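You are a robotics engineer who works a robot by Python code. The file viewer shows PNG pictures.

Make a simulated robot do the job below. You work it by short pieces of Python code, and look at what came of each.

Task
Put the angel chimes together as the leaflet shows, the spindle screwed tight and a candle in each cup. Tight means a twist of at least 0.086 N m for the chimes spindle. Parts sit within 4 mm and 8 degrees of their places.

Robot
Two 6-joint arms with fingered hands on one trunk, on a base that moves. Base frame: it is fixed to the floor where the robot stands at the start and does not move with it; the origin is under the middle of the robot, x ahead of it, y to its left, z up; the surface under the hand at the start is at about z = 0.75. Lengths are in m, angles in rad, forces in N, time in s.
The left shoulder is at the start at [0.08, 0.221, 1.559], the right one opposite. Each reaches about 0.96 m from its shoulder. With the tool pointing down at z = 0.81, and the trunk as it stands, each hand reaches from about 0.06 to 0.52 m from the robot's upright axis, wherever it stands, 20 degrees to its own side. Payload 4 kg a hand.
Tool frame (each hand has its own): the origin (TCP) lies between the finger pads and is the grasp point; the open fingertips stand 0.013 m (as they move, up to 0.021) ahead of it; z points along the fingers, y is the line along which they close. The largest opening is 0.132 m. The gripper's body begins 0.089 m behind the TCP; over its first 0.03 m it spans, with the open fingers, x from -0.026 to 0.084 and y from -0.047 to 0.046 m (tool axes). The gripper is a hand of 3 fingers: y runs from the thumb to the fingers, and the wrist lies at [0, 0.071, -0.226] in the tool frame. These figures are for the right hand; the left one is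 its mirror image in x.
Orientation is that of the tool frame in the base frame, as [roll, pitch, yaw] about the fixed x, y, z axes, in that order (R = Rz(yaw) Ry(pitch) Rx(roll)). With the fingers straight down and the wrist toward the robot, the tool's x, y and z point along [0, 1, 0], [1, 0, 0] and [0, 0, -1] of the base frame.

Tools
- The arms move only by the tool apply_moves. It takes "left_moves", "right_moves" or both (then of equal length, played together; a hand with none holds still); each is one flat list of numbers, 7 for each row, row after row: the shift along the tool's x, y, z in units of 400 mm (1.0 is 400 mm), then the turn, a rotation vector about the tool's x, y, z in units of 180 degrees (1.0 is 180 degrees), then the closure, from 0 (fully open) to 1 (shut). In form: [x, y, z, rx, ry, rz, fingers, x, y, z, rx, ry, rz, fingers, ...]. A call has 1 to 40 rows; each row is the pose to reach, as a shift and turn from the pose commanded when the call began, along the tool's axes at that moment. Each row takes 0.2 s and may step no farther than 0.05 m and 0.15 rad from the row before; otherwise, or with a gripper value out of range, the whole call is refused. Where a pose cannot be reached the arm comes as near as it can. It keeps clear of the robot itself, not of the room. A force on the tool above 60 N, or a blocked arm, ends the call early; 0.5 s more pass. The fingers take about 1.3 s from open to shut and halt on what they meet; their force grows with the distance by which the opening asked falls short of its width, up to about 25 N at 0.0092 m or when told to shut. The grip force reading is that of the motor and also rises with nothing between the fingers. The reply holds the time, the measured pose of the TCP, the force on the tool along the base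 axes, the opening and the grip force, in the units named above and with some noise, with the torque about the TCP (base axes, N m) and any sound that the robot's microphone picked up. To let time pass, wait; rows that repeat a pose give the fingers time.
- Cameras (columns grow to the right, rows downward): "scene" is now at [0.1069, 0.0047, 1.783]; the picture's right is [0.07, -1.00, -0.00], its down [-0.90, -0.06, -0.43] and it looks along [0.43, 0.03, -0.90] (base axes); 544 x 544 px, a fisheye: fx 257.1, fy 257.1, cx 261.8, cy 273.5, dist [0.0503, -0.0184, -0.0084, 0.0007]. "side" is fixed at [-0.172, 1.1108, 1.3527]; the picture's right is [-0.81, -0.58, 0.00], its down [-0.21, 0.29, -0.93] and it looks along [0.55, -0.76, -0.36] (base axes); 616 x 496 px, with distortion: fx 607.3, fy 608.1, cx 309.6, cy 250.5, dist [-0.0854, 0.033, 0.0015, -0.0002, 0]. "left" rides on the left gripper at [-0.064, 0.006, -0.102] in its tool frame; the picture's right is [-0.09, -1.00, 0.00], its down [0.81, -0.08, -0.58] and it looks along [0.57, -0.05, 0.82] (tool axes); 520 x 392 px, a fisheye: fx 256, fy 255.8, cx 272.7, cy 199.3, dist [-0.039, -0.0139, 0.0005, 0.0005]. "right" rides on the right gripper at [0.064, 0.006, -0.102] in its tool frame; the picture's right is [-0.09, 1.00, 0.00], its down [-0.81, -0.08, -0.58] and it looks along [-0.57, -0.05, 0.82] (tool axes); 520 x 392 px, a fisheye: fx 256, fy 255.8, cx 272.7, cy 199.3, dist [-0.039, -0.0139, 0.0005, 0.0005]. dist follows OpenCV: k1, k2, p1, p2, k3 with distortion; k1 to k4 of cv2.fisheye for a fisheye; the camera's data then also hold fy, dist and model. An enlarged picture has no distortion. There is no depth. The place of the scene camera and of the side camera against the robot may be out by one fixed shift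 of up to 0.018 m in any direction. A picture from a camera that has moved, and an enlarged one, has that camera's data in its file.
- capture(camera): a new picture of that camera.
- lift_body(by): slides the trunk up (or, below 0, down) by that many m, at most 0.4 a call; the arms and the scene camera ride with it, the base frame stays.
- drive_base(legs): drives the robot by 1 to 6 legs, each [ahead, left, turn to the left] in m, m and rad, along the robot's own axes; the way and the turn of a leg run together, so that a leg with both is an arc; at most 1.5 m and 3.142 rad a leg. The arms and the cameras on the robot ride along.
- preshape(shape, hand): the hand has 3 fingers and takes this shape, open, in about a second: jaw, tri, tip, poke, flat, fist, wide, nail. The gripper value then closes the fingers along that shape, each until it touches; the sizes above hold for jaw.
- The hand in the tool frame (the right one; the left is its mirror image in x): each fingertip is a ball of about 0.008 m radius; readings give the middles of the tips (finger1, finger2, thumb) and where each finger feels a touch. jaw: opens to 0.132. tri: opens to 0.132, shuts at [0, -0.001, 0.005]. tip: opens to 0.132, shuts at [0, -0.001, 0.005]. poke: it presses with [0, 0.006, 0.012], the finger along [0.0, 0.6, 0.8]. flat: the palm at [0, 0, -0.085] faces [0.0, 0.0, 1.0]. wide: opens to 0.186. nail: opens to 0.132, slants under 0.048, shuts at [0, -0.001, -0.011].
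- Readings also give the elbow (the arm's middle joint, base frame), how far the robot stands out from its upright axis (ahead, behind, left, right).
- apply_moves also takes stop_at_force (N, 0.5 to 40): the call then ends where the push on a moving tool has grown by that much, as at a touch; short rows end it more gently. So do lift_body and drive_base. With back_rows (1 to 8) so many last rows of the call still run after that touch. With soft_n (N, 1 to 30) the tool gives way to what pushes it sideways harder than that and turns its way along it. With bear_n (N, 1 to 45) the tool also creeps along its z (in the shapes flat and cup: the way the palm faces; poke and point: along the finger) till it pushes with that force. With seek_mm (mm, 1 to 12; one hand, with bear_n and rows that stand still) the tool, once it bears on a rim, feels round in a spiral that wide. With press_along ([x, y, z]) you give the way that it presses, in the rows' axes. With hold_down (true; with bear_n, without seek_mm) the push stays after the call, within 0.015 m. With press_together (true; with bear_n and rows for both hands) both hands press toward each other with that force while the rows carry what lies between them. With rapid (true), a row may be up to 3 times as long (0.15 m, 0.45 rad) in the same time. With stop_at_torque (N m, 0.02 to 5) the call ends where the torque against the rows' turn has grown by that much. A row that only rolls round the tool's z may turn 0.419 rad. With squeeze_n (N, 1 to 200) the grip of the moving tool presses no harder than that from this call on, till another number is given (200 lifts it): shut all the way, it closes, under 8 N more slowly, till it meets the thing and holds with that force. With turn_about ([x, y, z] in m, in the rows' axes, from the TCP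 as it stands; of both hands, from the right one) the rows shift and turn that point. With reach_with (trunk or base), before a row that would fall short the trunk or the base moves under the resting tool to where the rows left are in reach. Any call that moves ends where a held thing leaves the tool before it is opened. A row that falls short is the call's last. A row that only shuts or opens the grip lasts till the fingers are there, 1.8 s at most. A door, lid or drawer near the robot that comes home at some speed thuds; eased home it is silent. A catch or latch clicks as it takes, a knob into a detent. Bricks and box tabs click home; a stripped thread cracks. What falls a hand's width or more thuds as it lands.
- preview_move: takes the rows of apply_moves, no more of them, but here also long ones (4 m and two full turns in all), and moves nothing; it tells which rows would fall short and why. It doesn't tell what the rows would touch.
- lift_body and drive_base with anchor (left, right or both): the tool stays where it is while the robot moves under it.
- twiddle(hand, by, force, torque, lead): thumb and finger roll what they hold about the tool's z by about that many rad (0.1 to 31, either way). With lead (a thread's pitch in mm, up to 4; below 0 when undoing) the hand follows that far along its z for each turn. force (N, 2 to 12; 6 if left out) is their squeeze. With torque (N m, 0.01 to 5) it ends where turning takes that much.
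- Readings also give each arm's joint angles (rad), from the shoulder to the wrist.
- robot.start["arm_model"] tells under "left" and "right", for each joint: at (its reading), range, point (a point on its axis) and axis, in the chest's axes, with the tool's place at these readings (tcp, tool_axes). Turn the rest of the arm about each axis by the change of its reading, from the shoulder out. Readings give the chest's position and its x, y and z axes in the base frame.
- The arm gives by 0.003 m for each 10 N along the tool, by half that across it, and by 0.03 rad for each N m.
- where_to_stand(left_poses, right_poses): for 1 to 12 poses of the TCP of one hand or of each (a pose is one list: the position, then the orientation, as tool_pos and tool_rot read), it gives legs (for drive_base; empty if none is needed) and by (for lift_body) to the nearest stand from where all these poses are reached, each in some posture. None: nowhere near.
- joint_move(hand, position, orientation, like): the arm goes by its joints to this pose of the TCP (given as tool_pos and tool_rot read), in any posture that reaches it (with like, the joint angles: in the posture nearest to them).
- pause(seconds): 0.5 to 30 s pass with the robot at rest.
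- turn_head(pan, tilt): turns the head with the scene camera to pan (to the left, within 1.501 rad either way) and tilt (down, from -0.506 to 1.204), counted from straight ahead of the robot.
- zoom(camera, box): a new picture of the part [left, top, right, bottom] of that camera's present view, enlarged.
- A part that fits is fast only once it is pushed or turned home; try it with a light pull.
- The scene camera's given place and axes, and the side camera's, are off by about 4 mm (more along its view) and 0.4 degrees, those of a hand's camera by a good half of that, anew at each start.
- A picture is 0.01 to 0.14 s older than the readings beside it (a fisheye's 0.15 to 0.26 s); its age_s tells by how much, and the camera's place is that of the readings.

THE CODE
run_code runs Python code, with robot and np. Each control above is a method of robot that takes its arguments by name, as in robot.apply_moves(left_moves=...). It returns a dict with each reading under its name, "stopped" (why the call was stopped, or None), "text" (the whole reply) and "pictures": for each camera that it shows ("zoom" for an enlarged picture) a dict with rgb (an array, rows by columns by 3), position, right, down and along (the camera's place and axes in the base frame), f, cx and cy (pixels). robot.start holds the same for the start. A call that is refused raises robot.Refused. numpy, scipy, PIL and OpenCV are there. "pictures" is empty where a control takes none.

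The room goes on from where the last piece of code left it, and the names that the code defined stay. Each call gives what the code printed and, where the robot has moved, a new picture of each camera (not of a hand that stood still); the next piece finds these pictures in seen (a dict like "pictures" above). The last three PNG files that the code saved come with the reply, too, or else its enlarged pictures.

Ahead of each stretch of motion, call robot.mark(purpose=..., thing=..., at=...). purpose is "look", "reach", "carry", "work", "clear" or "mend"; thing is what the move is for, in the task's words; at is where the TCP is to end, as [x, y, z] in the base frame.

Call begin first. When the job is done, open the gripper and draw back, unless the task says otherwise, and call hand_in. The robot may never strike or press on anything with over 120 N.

Request:
begin()

```text
The code runs in /workdir/runs/start0.
time: 0.0
left_tool_pos: [0.7294, 0.2211, 1.0278]
left_tool_rot: [2.643, 0.0, 1.571]
left_ft_force: [-0.1, 0.1, -0.2]
left_moment: [-0.01, 0.04, 0.01]
left_finger_gap: 0.1316
left_gripper_force: 0.0
left_shape: jaw
left_fingertips: [[-0.0119, 0.0745, 0.0048], [0.0119, 0.0734, 0.0049], [-0.0005, -0.0748, 0.0044]]
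left_joint angles: [0.0, 0.639, 0.0, 0.99, 0.0, -1.824, 0.0]
left_elbow: [0.3336, 0.2206, 1.2776]
right_tool_pos: [0.6382, -0.2398, 0.9863]
right_tool_rot: [-3.14, -0.001, 1.571]
right_ft_force: [0.2, 0.2, 0.5]
right_moment: [-0.01, -0.02, 0.03]
right_finger_gap: 0.1319
right_gripper_force: 0.0
right_shape: jaw
right_fingertips: [[0.0117, 0.0744, 0.0046], [-0.013, 0.0744, 0.0052], [0.0001, -0.0749, 0.0038]]
right_joint angles: [0.031, 0.827, 0.0, 0.504, -0.023, -2.026, -0.033]
right_elbow: [0.3818, -0.2292, 1.3344]
trunk travel left (down, up): [-0.811, 0.029]
robot x, y, heading: [-0.0003, 0.0012, -0.001]
stands out: [0.807, 0.29, 0.292, 0.295]
chest position: [0.006, -0.0006, 1.5593]
chest axes: [[1.0, 0.0, -0.0038], [0.0, 1.0, 0.0001], [0.0038, -0.0001, 1.0]]
head pan, tilt: [0.068, 1.117]
at 0 s; pictures: scene, right, left, side
```

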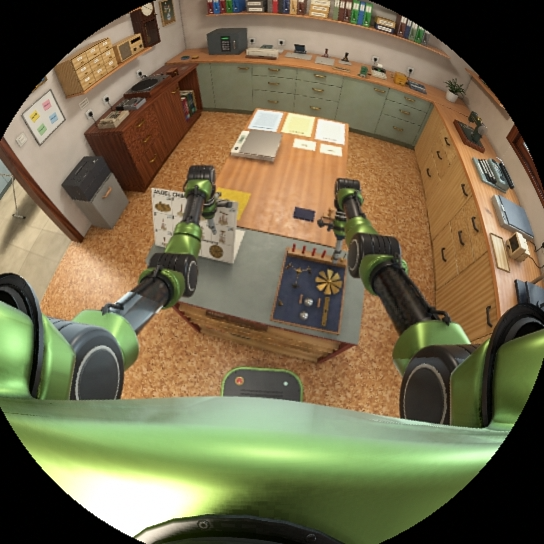

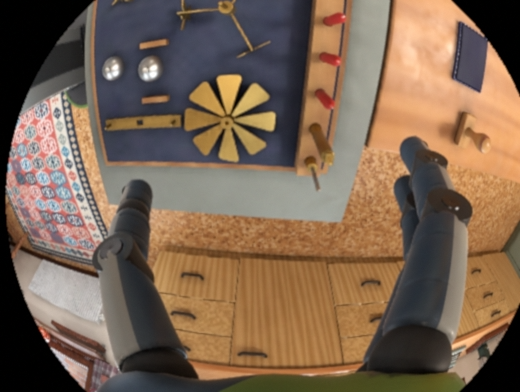

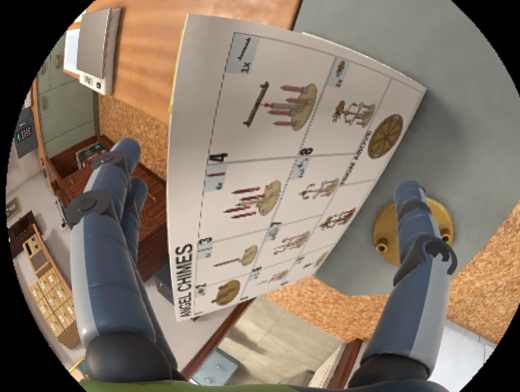

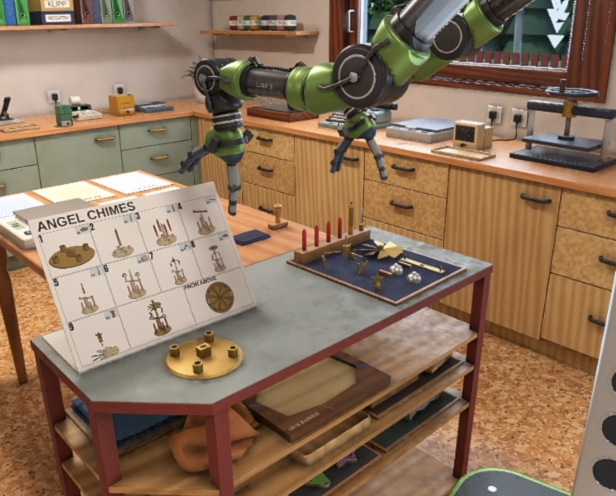

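```python
from PIL import Image
import json
print(robot.start.keys())
print(json.dumps(robot.start["arm_model"],default=str)[:3000])
def sv(p,name,scale=1):
    im=Image.fromarray(np.asarray(p['rgb']).astype('uint8'))
    if scale!=1: im=im.resize((int(im.width*scale),int(im.height*scale)),Image.LANCZOS)
    im.save(name)
Z={}
def zm(cam,box,name,scale=1):
    r=robot.zoom(camera=cam,box=box); p=r['pictures']['zoom']; Z[name]=p; sv(p,name+'.png',scale); print(name,p['rgb'].shape,{k:v for k,v in p.items() if k!='rgb'}); return p
zm('side',[15,175,265,380],'a')
zm('side',[280,195,480,325],'b')
zm('right',[80,0,360,200],'c')
```

```text
dict_keys(['stopped', 'text', 'time', 'left_tool_pos', 'left_tool_rot', 'left_ft_force', 'left_moment', 'left_finger_gap', 'left_gripper_force', 'left_shape', 'left_fingertips', 'left_joint angles', 'left_elbow', 'right_tool_pos', 'right_tool_rot', 'right_ft_force', 'right_moment', 'right_finger_gap', 'right_gripper_force', 'right_shape', 'right_fingertips', 'right_joint angles', 'right_elbow', 'trunk travel left (down, up)', 'robot x, y, heading', 'stands out', 'chest position', 'chest axes', 'head pan, tilt', 'pictures', 'arm_model'])
{"left": {"at": [0.0, 0.63931, 0.0, 0.98978, 0.0, -1.82474, 0.00017], "range": [[-1.8675, 1.8675], [-1.15192, 2.16421], [0.0, 0.0], [0.03491, 2.56563], [-2.86234, 2.86234], [-2.00713, 2.00713], [-3.00197, 3.00197]], "point": [[0.0737, 0.2209, 0.104], [0.0741, 0.2209, 0.0004], [0.1416, 0.2209, -0.0896], [0.3293, 0.2209, -0.2769], [0.4409, 0.2209, -0.308], [0.6731, 0.2209, -0.2935], [0.6597, 0.2209, -0.3623]], "axis": [[-0.0038, 0.0001, 1.0], [0.0, -1.0, 0.0001], [0.0, 0.0, 0.0], [0.0, -1.0, 0.0001], [-0.9981, 0.0, -0.0621], [0.0, -1.0, 0.0], [0.1906, 0.0, 0.9817]], "slides": [false, false, false, false, false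, false, false], "tcp": [0.7206, 0.2209, -0.5251], "tool_axes": [[-0.0001, 1.0, 0.0], [0.8745, 0.0001, 0.485], [0.485, 0.0001, -0.8745]]}, "right": {"at": [0.03089, 0.82659, 0.0, 0.50353, -0.02199, -2.02563, -0.03334], "range": [[-1.8675, 1.8675], [-1.15192, 2.16421], [0.0, 0.0], [0.03491, 2.56563], [-2.86234, 2.86234], [-2.00713, 2.00713], [-3.00197, 3.00197]], "point": [[0.0737, -0.2207, 0.104], [0.0741, -0.2207, 0.0004], [0.1571, -0.2233, -0.0755], [0.3764, -0.2301, -0.2245], [0.4738, -0.2331, -0.2871], [0.6998, -0.2401, -0.3417], [0.6551, -0.2401, -0.3956]], "axis": [[0.0038, -0.0001, -1.0], [-0.0309, -0.9995, -0.0001], [0.0, 0.0, 0.0], [-0.0309, -0.9995, -0.0001], [0.9716, -0.0301, -0.2347], [-0.0258, -0.9994, 0.0213], [-0.6382, 0.0, -0.7699]], "slides": [false, false, false, false, false, false, false], "tcp": [0.6304, -0.2401, -0.5677], "tool_axes": [[0.0001, 1.0, 0.0], [1.0, -0.0001, 0.006], [0.006, 0.0, -1.0]]}}
a (500, 616, 3) {'position': array([-0.172 ,  1.1108,  1.3527]), 'right': array([-0.8116, -0.5843,  0.    ]), 'down': array([-0.209 ,  0.2903, -0.9338]), 'along': array([ 0.5456, -0.7579, -0.3577]), 'f': 1453.2, 'cx': 721.5, 'cy': 184.7, 'age_s': 0.1}
b (500, 616, 3) {'position': array([-0.172 ,  1.1108,  1.3527]), 'right': array([-0.8116, -0.5843,  0.    ]), 'down': array([-0.209 ,  0.2903, -0.9338]), 'along': array([ 0.5456, -0.7579, -0.3577]), 'f': 1858.3, 'cx': 90.5, 'cy': 221.1, 'age_s': 0.1}
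c (520, 520, 3) {'position': array([ 0.6432, -0.1755,  1.0887]), 'right': array([ 9.957e-01, -9.300e-02, -6.000e-04]), 'down': array([-0.0757, -0.814 ,  0.576 ]), 'along': array([-0.054 , -0.5734, -0.8174]), 'f': 197.4, 'cx': 423.2, 'cy': 423.2, 'age_s': 0.224}
at 0 s; pictures: a.png, b.png, c.png
```

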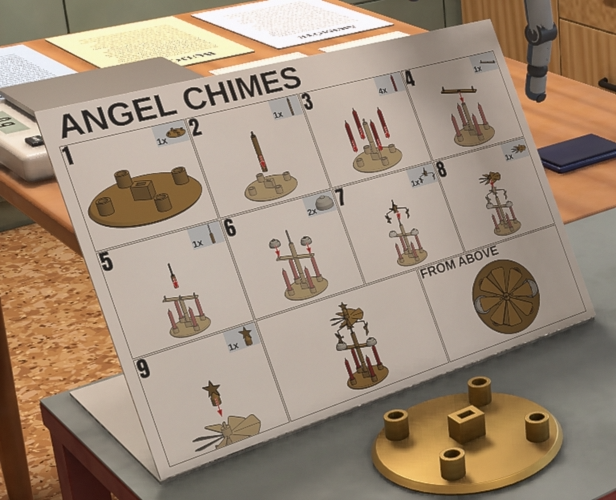

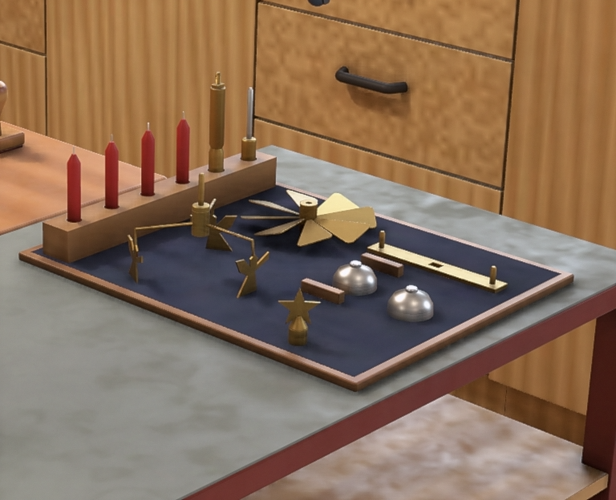

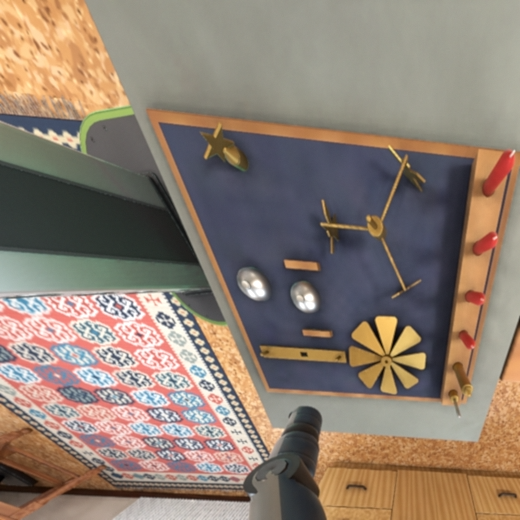

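```python
zm('side',[30,205,150,305],'a',1.5)
zm('side',[125,190,245,290],'b',1.5)
zm('side',[130,260,250,350],'c',1.5)
```

```text
a (500, 616, 3) {'position': array([-0.172 ,  1.1108,  1.3527]), 'right': array([-0.8116, -0.5843,  0.    ]), 'down': array([-0.209 ,  0.2903, -0.9338]), 'along': array([ 0.5456, -0.7579, -0.3577]), 'f': 2990.0, 'cx': 1403.5, 'cy': 228.7, 'age_s': 0.1}
b (500, 616, 3) {'position': array([-0.172 ,  1.1108,  1.3527]), 'right': array([-0.8116, -0.5843,  0.    ]), 'down': array([-0.209 ,  0.2903, -0.9338]), 'along': array([ 0.5456, -0.7579, -0.3577]), 'f': 3017.4, 'cx': 931.4, 'cy': 303.1, 'age_s': 0.1}
c (500, 616, 3) {'position': array([-0.172 ,  1.1108,  1.3527]), 'right': array([-0.8116, -0.5843,  0.    ]), 'down': array([-0.209 ,  0.2903, -0.9338]), 'along': array([ 0.5456, -0.7579, -0.3577]), 'f': 3077.7, 'cx': 918.4, 'cy': -27.5, 'age_s': 0.1}
at 0 s; pictures: a.png, b.png, c.png
```

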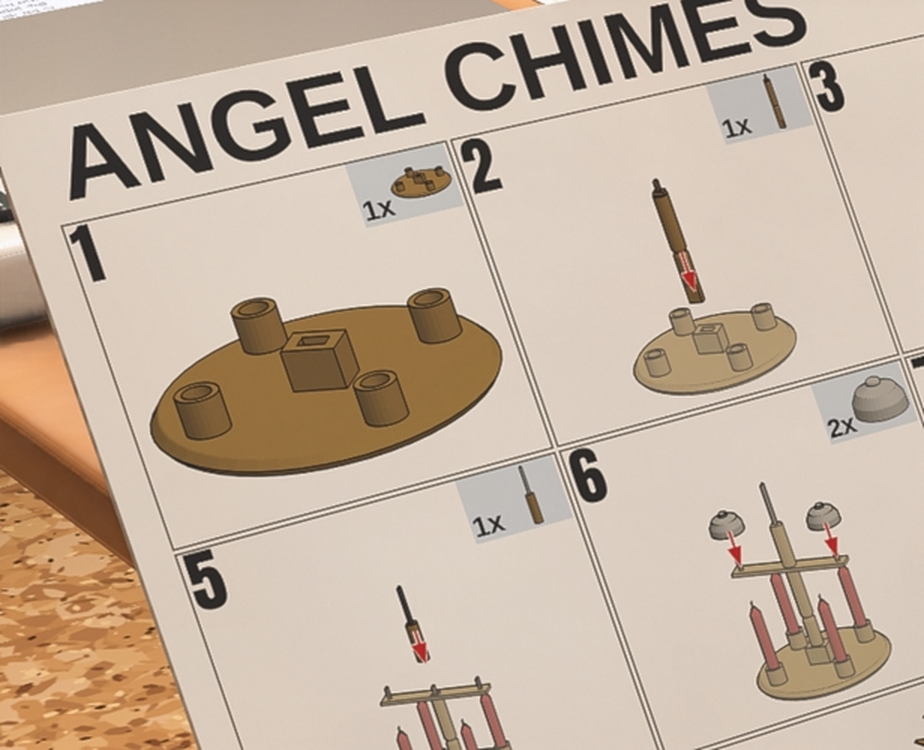

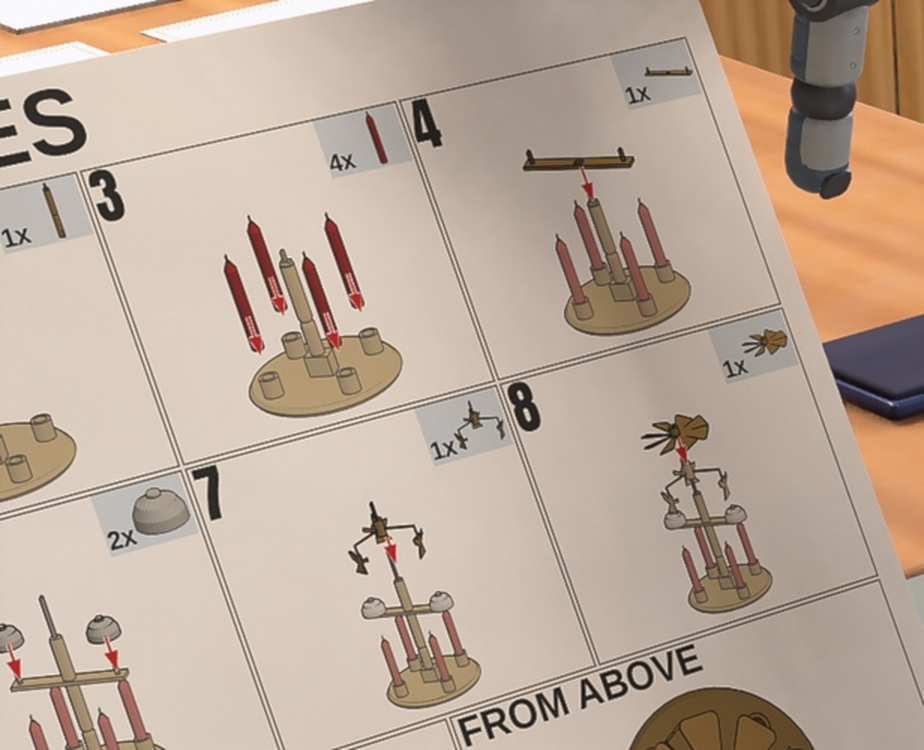

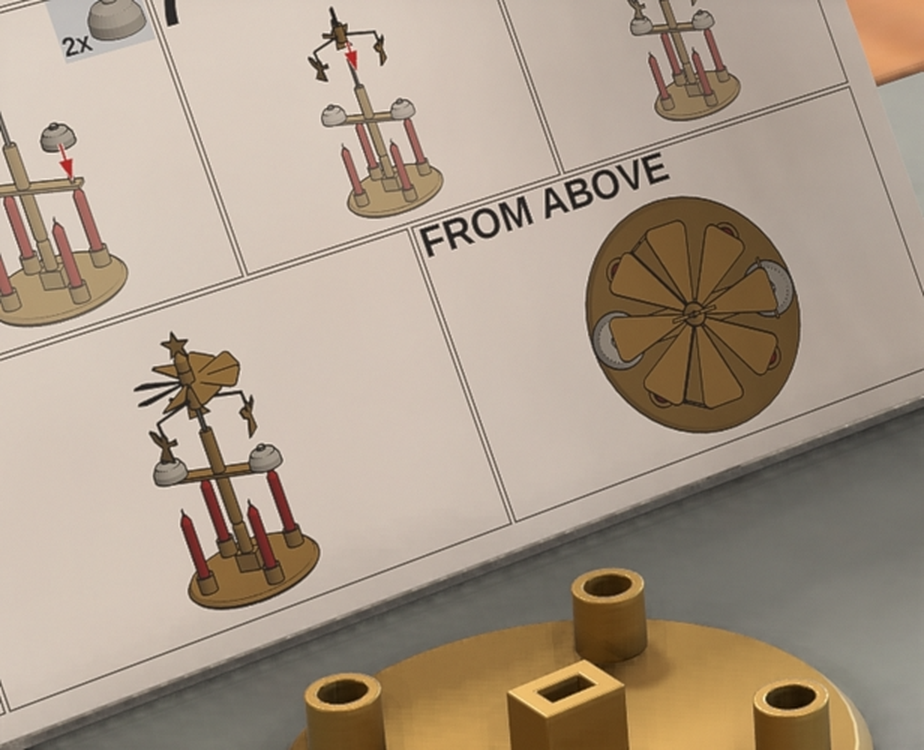

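```python
zm('side',[50,280,170,375],'a',1.5)
zm('side',[155,310,255,390],'base',1.5)
zm('left',[180,20,440,320],'c',2)
```

```text
a (500, 616, 3) {'position': array([-0.172 ,  1.1108,  1.3527]), 'right': array([-0.8116, -0.5843,  0.    ]), 'down': array([-0.209 ,  0.2903, -0.9338]), 'along': array([ 0.5456, -0.7579, -0.3577]), 'f': 3017.5, 'cx': 1312.5, 'cy': -137.0, 'age_s': 0.1}
base (500, 616, 3) {'position': array([-0.172 ,  1.1108,  1.3527]), 'right': array([-0.8116, -0.5843,  0.    ]), 'down': array([-0.209 ,  0.2903, -0.9338]), 'along': array([ 0.5456, -0.7579, -0.3577]), 'f': 3692.2, 'cx': 948.3, 'cy': -357.4, 'age_s': 0.1}
c (520, 520, 3) {'position': array([0.685 , 0.1569, 1.1212]), 'right': array([-0.8746, -0.0925, -0.476 ]), 'down': array([-0.3412,  0.8147,  0.4689]), 'along': array([ 0.3445,  0.5725, -0.744 ]), 'f': 286.2, 'cx': 173.2, 'cy': 335.1, 'age_s': 0.246}
at 0 s; pictures: a.png, base.png, c.png
```

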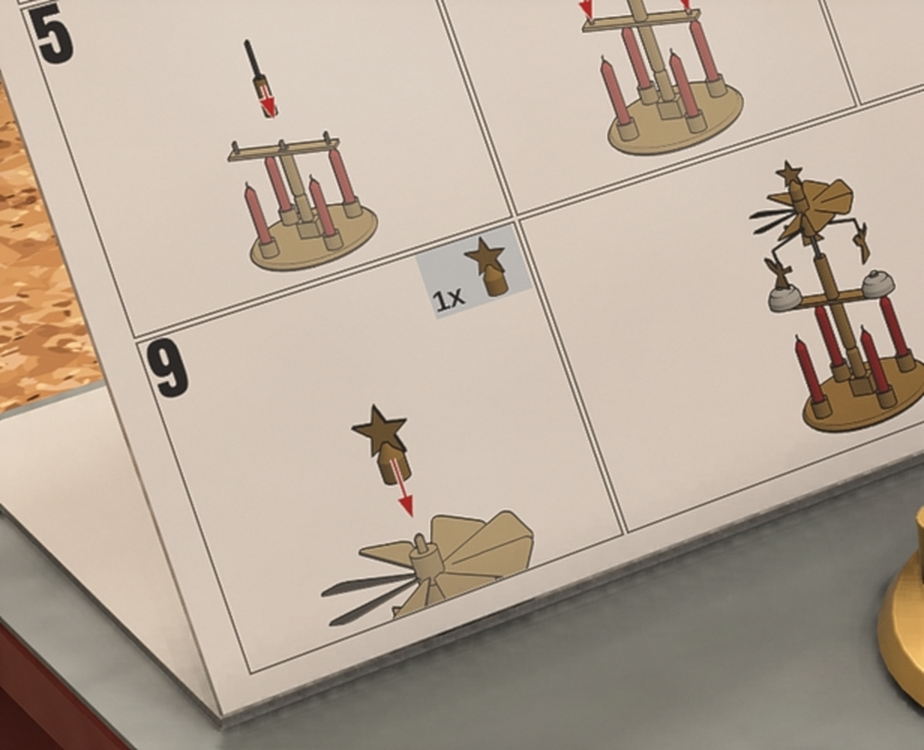

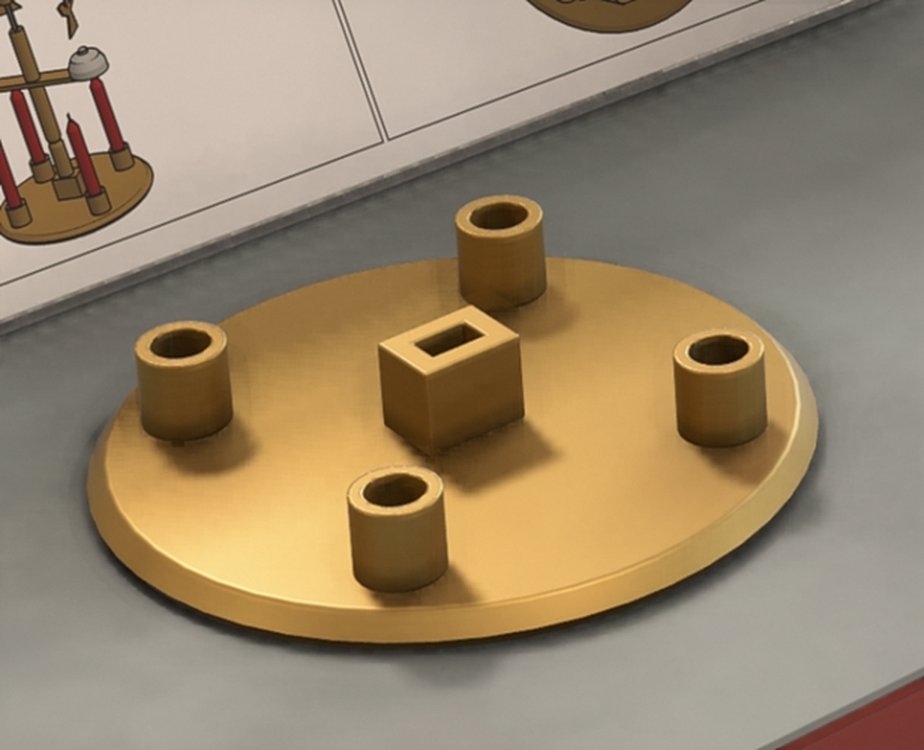

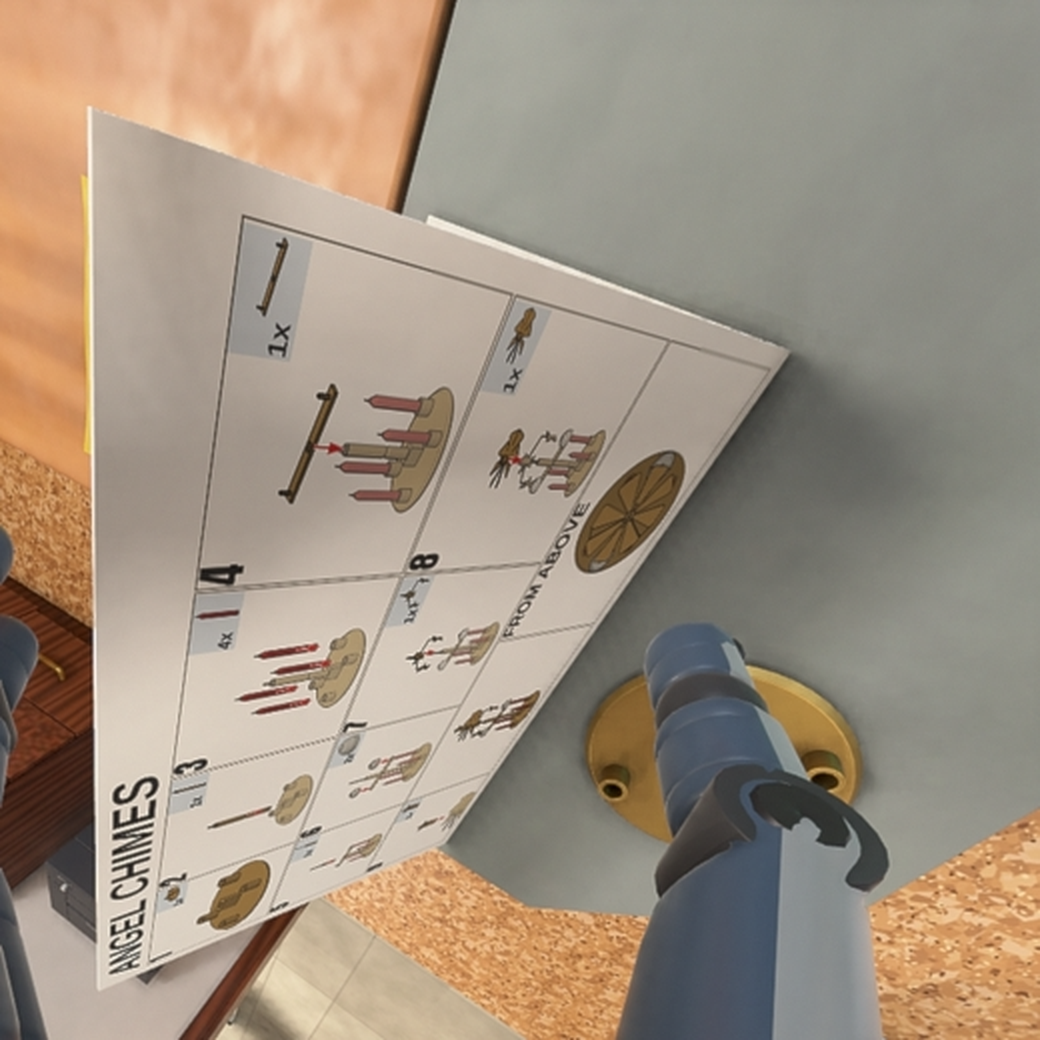

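```python
zm('side',[290,200,390,290],'a',1.5)
zm('side',[355,225,460,310],'b',1.5)
zm('scene',[262,235,362,335],'c',1.7)
```

```text
a (500, 616, 3) {'position': array([-0.172 ,  1.1108,  1.3527]), 'right': array([-0.8116, -0.5843,  0.    ]), 'down': array([-0.209 ,  0.2903, -0.9338]), 'along': array([ 0.5456, -0.7579, -0.3577]), 'f': 3376.0, 'cx': 138.5, 'cy': 281.0, 'age_s': 0.1}
b (500, 616, 3) {'position': array([-0.172 ,  1.1108,  1.3527]), 'right': array([-0.8116, -0.5843,  0.    ]), 'down': array([-0.209 ,  0.2903, -0.9338]), 'along': array([ 0.5456, -0.7579, -0.3577]), 'f': 3531.9, 'cx': -264.1, 'cy': 151.2, 'age_s': 0.1}
c (544, 544, 3) {'position': array([0.1069, 0.0047, 1.783 ]), 'right': array([ 6.830e-02, -9.977e-01, -3.000e-04]), 'down': array([-0.8984, -0.0614, -0.4348]), 'along': array([ 0.4338,  0.03  , -0.9005]), 'f': 1315.1, 'cx': -1.5, 'cy': 208.1, 'age_s': 0.237}
at 0 s; pictures: a.png, b.png, c.png
```

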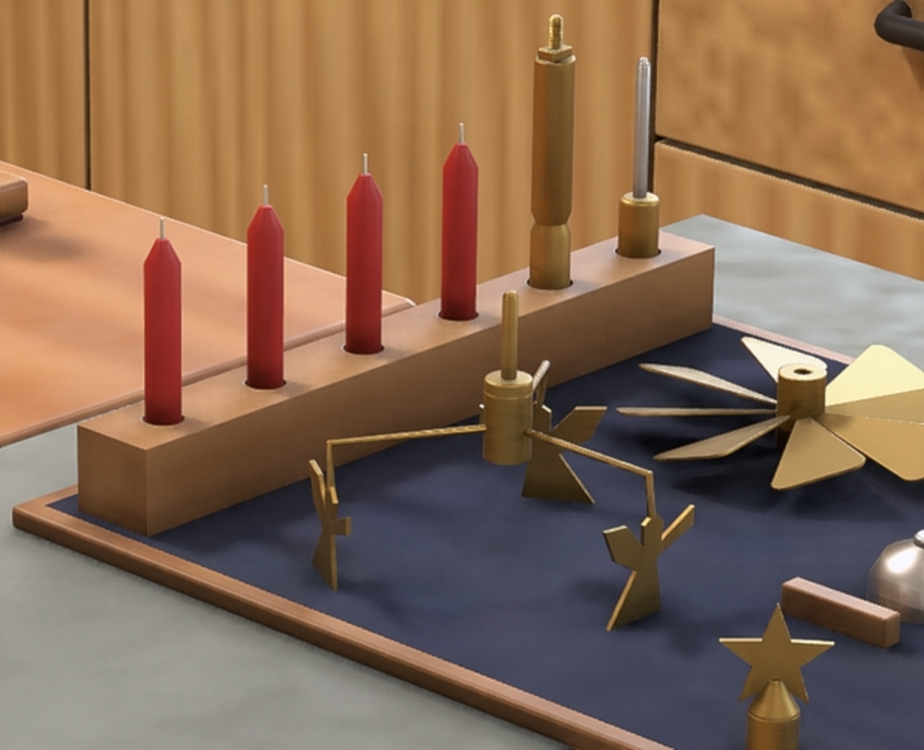

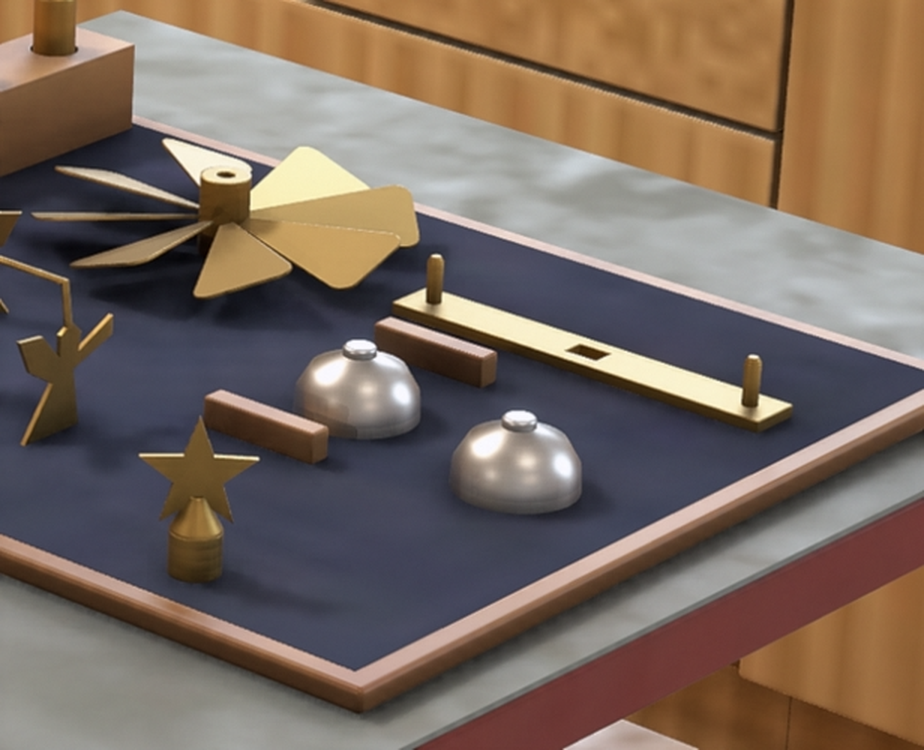

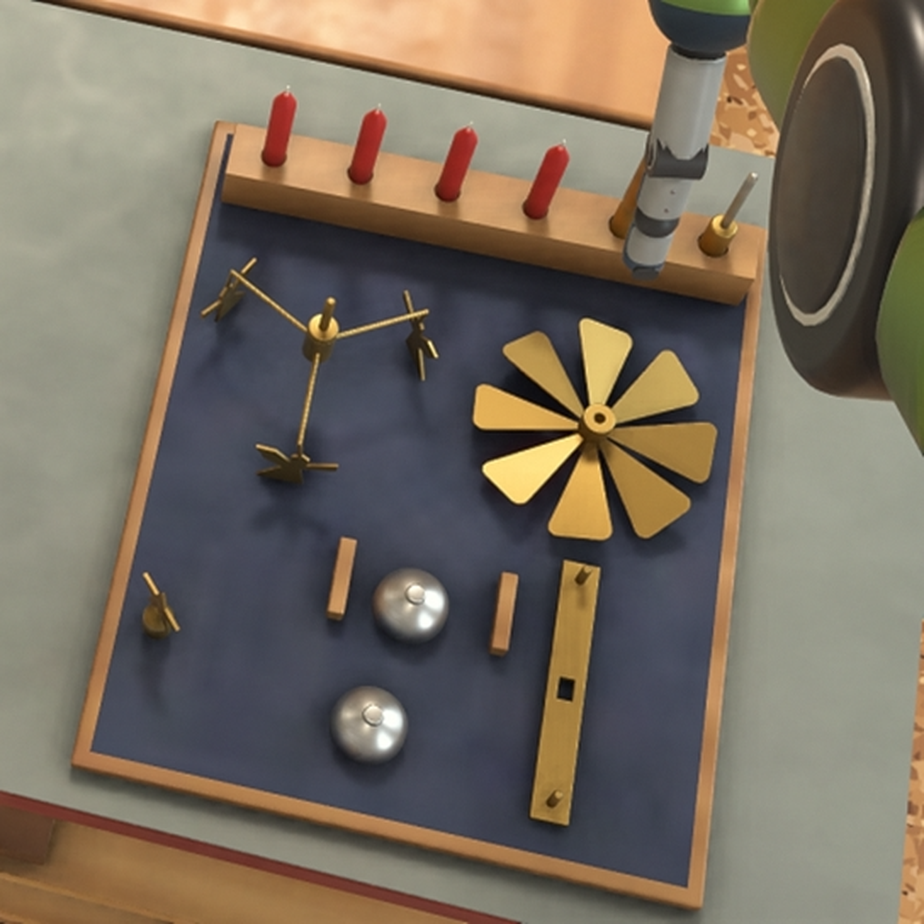

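```python
import time,cv2
from PIL import ImageDraw
from scipy.spatial.transform import Rotation as Rot
from scipy.optimize import least_squares
np.set_printoptions(precision=4,suppress=True,linewidth=160)
print({k:{a:b for a,b in v.items() if a!='rgb'} for k,v in robot.start['pictures'].items()})
def ray(p,u,v):
    d=np.array(p['right'])*(u-p['cx'])/p['f']+np.array(p['down'])*(v-p['cy'])/p['f']+np.array(p['along'])
    return np.array(p['position'],float),d/np.linalg.norm(d)
def proj(p,X):
    d=np.array(X,float)-p['position']; z=d@p['along']
    return np.stack([p['cx']+p['f']*(d@p['right'])/z,p['cy']+p['f']*(d@p['down'])/z],-1)
def onz(p,u,v,z):
    o,d=ray(p,u,v); return o+d*(z-o[2])/d[2]
def tri(*rs):
    A=np.zeros((3,3));b=np.zeros(3)
    for o,d in rs:
        M=np.eye(3)-np.outer(d,d);A+=M;b+=M@o
    X=np.linalg.solve(A,b)
    return X,[round(1000*np.linalg.norm(np.cross(X-o,d)),1) for o,d in rs]
print('base',onz(Z['base'],452/1.5,440/1.5,0.757))
zm('side',[325,200,375,255],'post_s',1.5)
zm('right',[270,100,360,200],'post_r',1.5)
zm('scene',[140,190,250,300],'base_h',1.5)
```

```text
{'scene': {'position': array([0.1069, 0.0047, 1.783 ]), 'right': array([ 0.0683, -0.9977, -0.0003]), 'down': array([-0.8984, -0.0614, -0.4348]), 'along': array([ 0.4338,  0.03  , -0.9005]), 'f': 257.1, 'cx': 261.8, 'cy': 273.5, 'fy': 257.1, 'dist': array([ 0.0503, -0.0184, -0.0084,  0.0007]), 'model': 'fisheye', 'age_s': 0.237}, 'right': {'position': array([ 0.6432, -0.1755,  1.0887]), 'right': array([ 0.9957, -0.093 , -0.0006]), 'down': array([-0.0757, -0.814 ,  0.576 ]), 'along': array([-0.054 , -0.5734, -0.8174]), 'f': 256.0, 'cx': 272.7, 'cy': 199.3, 'fy': 255.8, 'dist': array([-0.039 , -0.0139,  0.0005,  0.0005]), 'model': 'fisheye', 'age_s': 0.224}, 'left': {'position': array([0.685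 , 0.1569, 1.1212]), 'right': array([-0.8746, -0.0925, -0.476 ]), 'down': array([-0.3412,  0.8147,  0.4689]), 'along': array([ 0.3445,  0.5725, -0.744 ]), 'f': 256.0, 'cx': 272.7, 'cy': 199.3, 'fy': 255.8, 'dist': array([-0.039 , -0.0139,  0.0005,  0.0005]), 'model': 'fisheye', 'age_s': 0.246}, 'side': {'position': array([-0.172 ,  1.1108,  1.3527]), 'right': array([-0.8116, -0.5843,  0.    ]), 'down': array([-0.209 ,  0.2903, -0.9338]), 'along': array([ 0.5456, -0.7579, -0.3577]), 'f': 607.3, 'cx': 309.6, 'cy': 250.5, 'fy': 608.1, 'dist': array([-0.0854,  0.033 ,  0.0015, -0.0002,  0.    ]), 'model': 'radial', 'age_s': 0.1}}
base [0.5705 0.4215 0.757 ]
post_s (500, 616, 3) {'position': array([-0.172 ,  1.1108,  1.3527]), 'right': array([-0.8116, -0.5843,  0.    ]), 'down': array([-0.209 ,  0.2903, -0.9338]), 'along': array([ 0.5456, -0.7579, -0.3577]), 'f': 5517.3, 'cx': -59.7, 'cy': 459.4, 'age_s': 0.1}
post_r (520, 520, 3) {'position': array([ 0.6432, -0.1755,  1.0887]), 'right': array([ 0.9957, -0.093 , -0.0006]), 'down': array([-0.0757, -0.814 ,  0.576 ]), 'along': array([-0.054 , -0.5734, -0.8174]), 'f': 1192.8, 'cx': 39.6, 'cy': 516.6, 'age_s': 0.224}
base_h (544, 544, 3) {'position': array([0.1069, 0.0047, 1.783 ]), 'right': array([ 0.0683, -0.9977, -0.0003]), 'down': array([-0.8984, -0.0614, -0.4348]), 'along': array([ 0.4338,  0.03  , -0.9005]), 'f': 1137.8, 'cx': 596.4, 'cy': 413.4, 'age_s': 0.237}
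at 0 s; pictures: post_s.png, post_r.png, base_h.png
```

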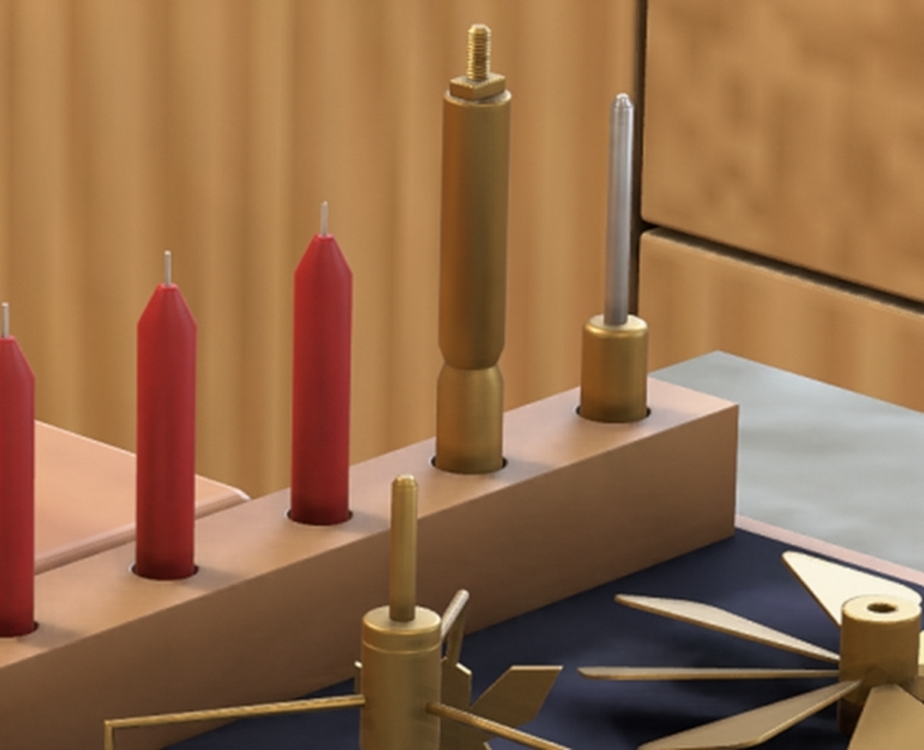

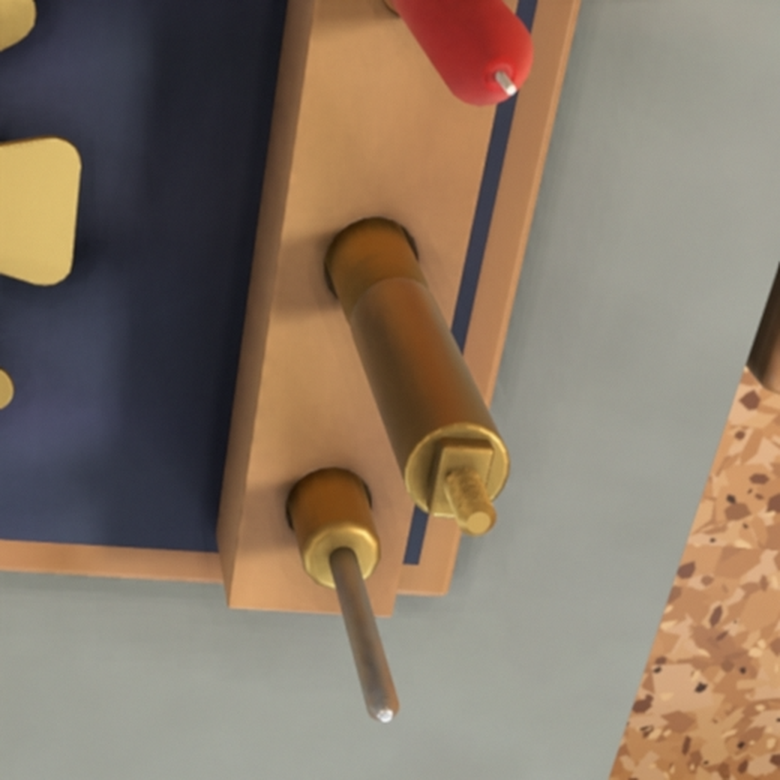

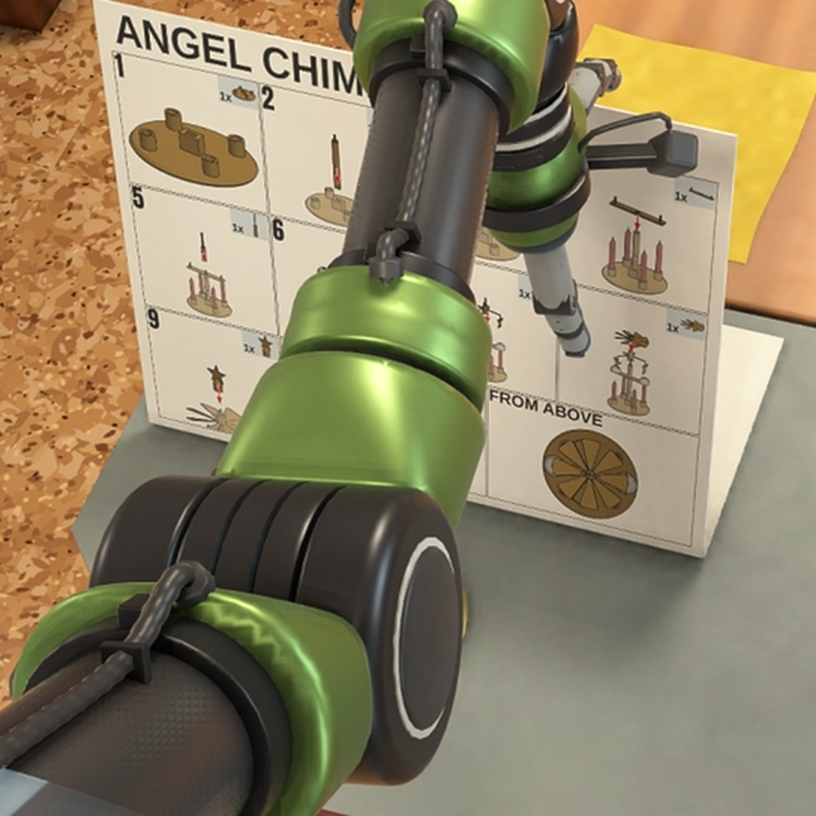

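```python
def scaled(p,s):
    q=dict(p); q['f']=p['f']*s; q['cx']=(p['cx']+.5)*s-.5; q['cy']=(p['cy']+.5)*s-.5
    q['rgb']=np.asarray(Image.fromarray(np.asarray(p['rgb']).astype('uint8')).resize((int(p['rgb'].shape[1]*s),int(p['rgb'].shape[0]*s)),Image.LANCZOS)); return q
P={}
P['s_a']=scaled(Z['a'],1.5);P['s_b']=scaled(Z['b'],1.5);P['h_c']=scaled(Z['c'],1.7)
P['post_s']=scaled(Z['post_s'],1.5);P['post_r']=scaled(Z['post_r'],1.5);P['base_s']=scaled(Z['base'],1.5);P['base_h']=scaled(Z['base_h'],1.5)
def zm(cam,box,name,s=1.5):
    r=robot.zoom(camera=cam,box=[float(b) for b in box]); p=scaled(r['pictures']['zoom'],s); p['cam']=cam; P[name]=p; sv(p,name+'.png'); return p
zm('right',[90,40,200,150],'r1',1.7)
zm('right',[170,-0,350,130],'r2',1.7)
zm('left',[365,180,465,280],'l1',1.7)
```

```text
at 0 s; pictures: r1.png, r2.png, l1.png
```

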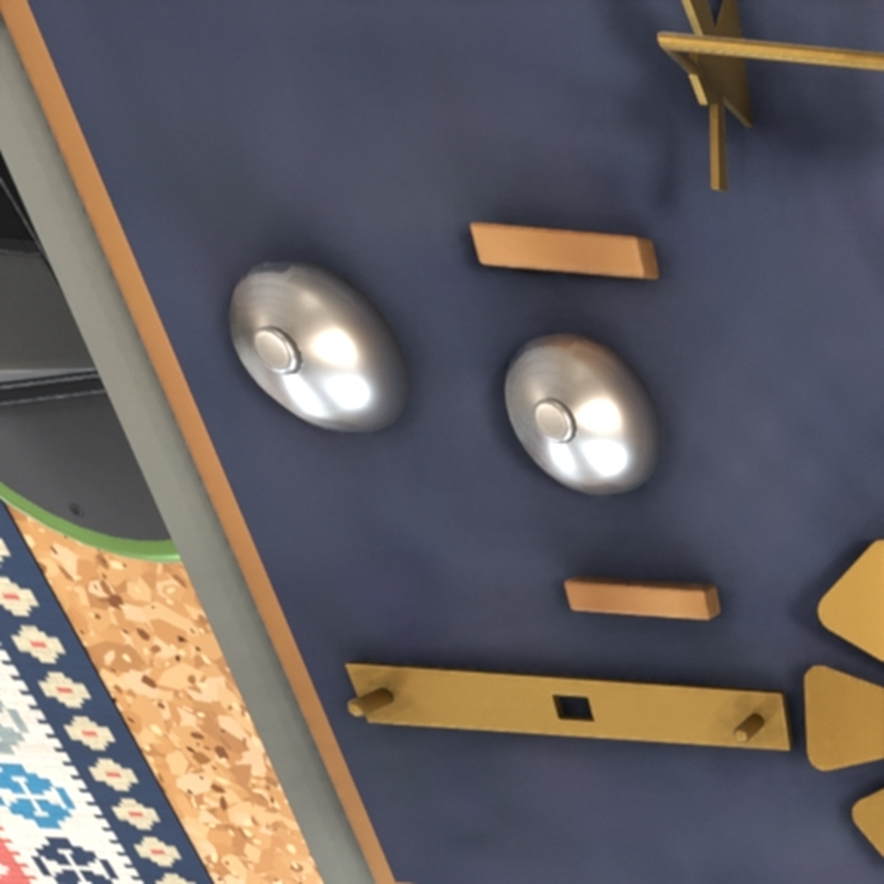

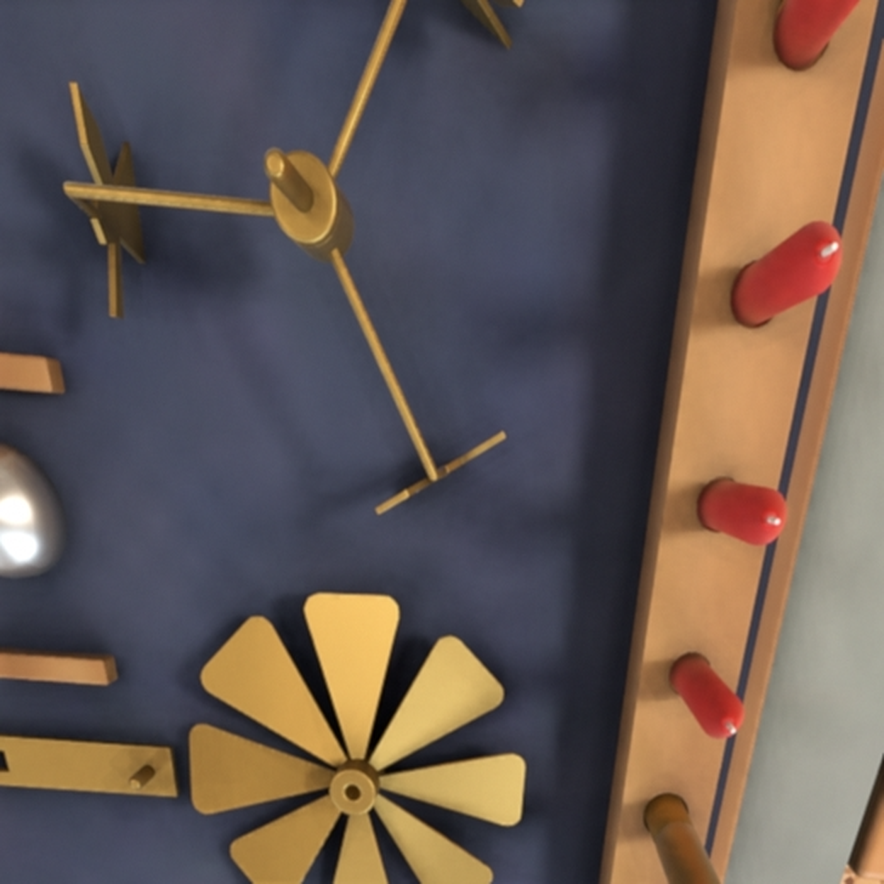

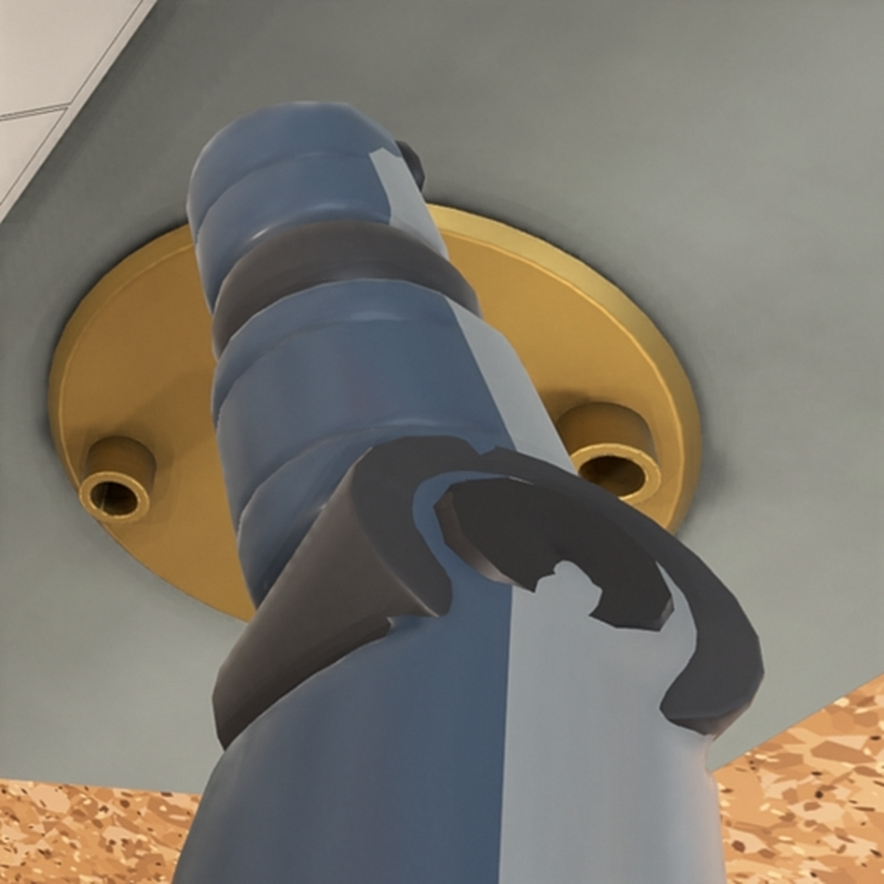

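```python
for k,c in dict(s_a='side',s_b='side',h_c='scene',post_s='side',post_r='right',base_s='side',base_h='scene').items(): P[k]['cam']=c
OBS={
'spin_tip':[('post_s',622,96),('post_r',385,715),('h_c',753,176)],
'stud':[('post_s',480,27),('post_r',480,521)],
'wick4':[('post_s',324,203),('post_r',512,91),('h_c',563,141),('r2',731,732)],
'wick3':[('post_s',168,252),('h_c',471,124),('r2',777,521)],
'wick2':[('s_a',266,185),('h_c',379,105),('r2',835,246)],
'wick1':[('s_a',162,218),('h_c',288,88)],
'fan':[('post_s',881,607),('h_c',598,418),('r2',352,792)],
'carr':[('post_s',404,477),('h_c',330,301),('r2',274,160)],
'bellA':[('s_b',359,345),('h_c',415,593),('r1',551,420)],
'bellB':[('s_b',518,416),('h_c',372,714),('r1',273,350)],
'pinA':[('s_b',435,256),('h_c',585,569),('r1',741,735)],
'pinB':[('s_b',753,357),('h_c',555,794),('r1',355,708)],
'barhole':[('s_b',588,351),('h_c',566,689),('r1',574,708)],
'star':[('s_b',201,417),('h_c',162,594)],
'cupL':[('base_s',181,343),('l1',113,496)],
'cupF':[('base_s',395,489),('l1',612,476)],
}
for k,o in OBS.items():
    print(k,*tri(*[ray(P[n],u,v) for n,u,v in o]))
def adj(p,c):
    q=dict(p); R=Rot.from_rotvec(c[3:]).as_matrix()
    q['position']=np.array(p['position'])+c[:3]
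    for a in('right','down','along'): q[a]=R@np.array(p[a])
    return q
names=list(OBS); cams=['side','scene','right','left']
X0=np.array([tri(*[ray(P[n],u,v) for n,u,v in OBS[k]])[0] for k in names])
def res(x):
    C=dict(zip(cams,x[:24].reshape(4,6))); X=x[24:].reshape(-1,3); r=[]
    for k,Xk in zip(names,X):
        for n,u,v in OBS[k]:
            r+=list((proj(adj(P[n],C[P[n]['cam']]),Xk)-[u,v])/1.5)
    for c in cams:
        sp,sr=(0.011,0.005) if c in('side','scene') else (0.0018,0.003)
        r+=list(C[c][:3]/sp)+list(C[c][3:]/sr)
    return np.array(r)
s=least_squares(res,np.r_[np.zeros(24),X0.ravel()],x_scale=0.001)
print(s.cost); C=dict(zip(cams,s.x[:24].reshape(4,6))); print(C)
PT=dict(zip(names,s.x[24:].reshape(-1,3)))
for k in PT: print(k,PT[k])
```

```text
spin_tip [ 0.6786 -0.3269  0.8504] [np.float64(1.9), np.float64(7.4), np.float64(6.0)]
stud [ 0.6907 -0.2911  0.8702] [np.float64(1.5), np.float64(1.5)]
wick4 [ 0.6958 -0.2391  0.8442] [np.float64(0.6), np.float64(3.7), np.float64(7.2), np.float64(3.7)]
wick3 [ 0.7027 -0.1913  0.8441] [np.float64(1.2), np.float64(4.4), np.float64(3.7)]
wick2 [ 0.7102 -0.145   0.8445] [np.float64(1.4), np.float64(3.4), np.float64(2.8)]
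wick1 [ 0.7141 -0.0967  0.8466] [np.float64(0.8), np.float64(0.8)]
fan [ 0.5769 -0.264   0.7765] [np.float64(1.6), np.float64(4.5), np.float64(5.8)]
carr [ 0.6    -0.1205  0.8391] [np.float64(1.2), np.float64(1.4), np.float64(2.3)]
bellA [ 0.4791 -0.1713  0.7736] [np.float64(2.6), np.float64(2.9), np.float64(5.2)]
bellB [ 0.4174 -0.1502  0.7747] [np.float64(3.4), np.float64(3.0), np.float64(5.8)]
pinA [ 0.4985 -0.2552  0.7706] [np.float64(2.4), np.float64(4.3), np.float64(6.2)]
pinB [ 0.386  -0.2357  0.7722] [np.float64(3.3), np.float64(4.3), np.float64(6.7)]
barhole [ 0.4421 -0.2462  0.7564] [np.float64(2.8), np.float64(3.7), np.float64(5.9)]
star [ 0.4639 -0.0473  0.7957] [np.float64(0.1), np.float64(0.1)]
cupL [0.6306 0.4405 0.7688] [np.float64(0.8), np.float64(0.8)]
cupF [0.5473 0.414  0.7488] [np.float64(33.7), np.float64(33.7)]
1987.5962729053233
{'side': array([ 0.1111, -0.2655,  0.0921,  0.0751, -0.0152,  0.0113]), 'scene': array([ 0.087 , -0.0567, -0.0432,  0.0138,  0.0003, -0.0038]), 'right': array([-0.0005, -0.0128,  0.0466, -0.0025, -0.0052,  0.0012]), 'left': array([-0.0048,  0.0214, -0.0479,  0.0003, -0.0051, -0.0174])}
spin_tip [ 0.6737 -0.3179  0.9439]
stud [ 0.6788 -0.2784  0.968 ]
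wick4 [ 0.6847 -0.2404  0.9478]
wick3 [ 0.6904 -0.2031  0.9505]
wick2 [ 0.696  -0.167   0.9524]
wick1 [ 0.7024 -0.1275  0.9559]
fan [ 0.5904 -0.2645  0.8839]
carr [ 0.6093 -0.1487  0.9459]
bellA [ 0.5099 -0.189   0.8836]
bellB [ 0.4587 -0.1724  0.8833]
pinA [ 0.5251 -0.258   0.8777]
pinB [ 0.4309 -0.2428  0.8771]
barhole [ 0.4781 -0.2507  0.8648]
star [ 0.4925 -0.0852  0.9129]
cupL [0.6562 0.3108 0.906 ]
cupF [0.6031 0.2988 0.8847]
at 0 s; pictures: none, as the robot has not moved
```

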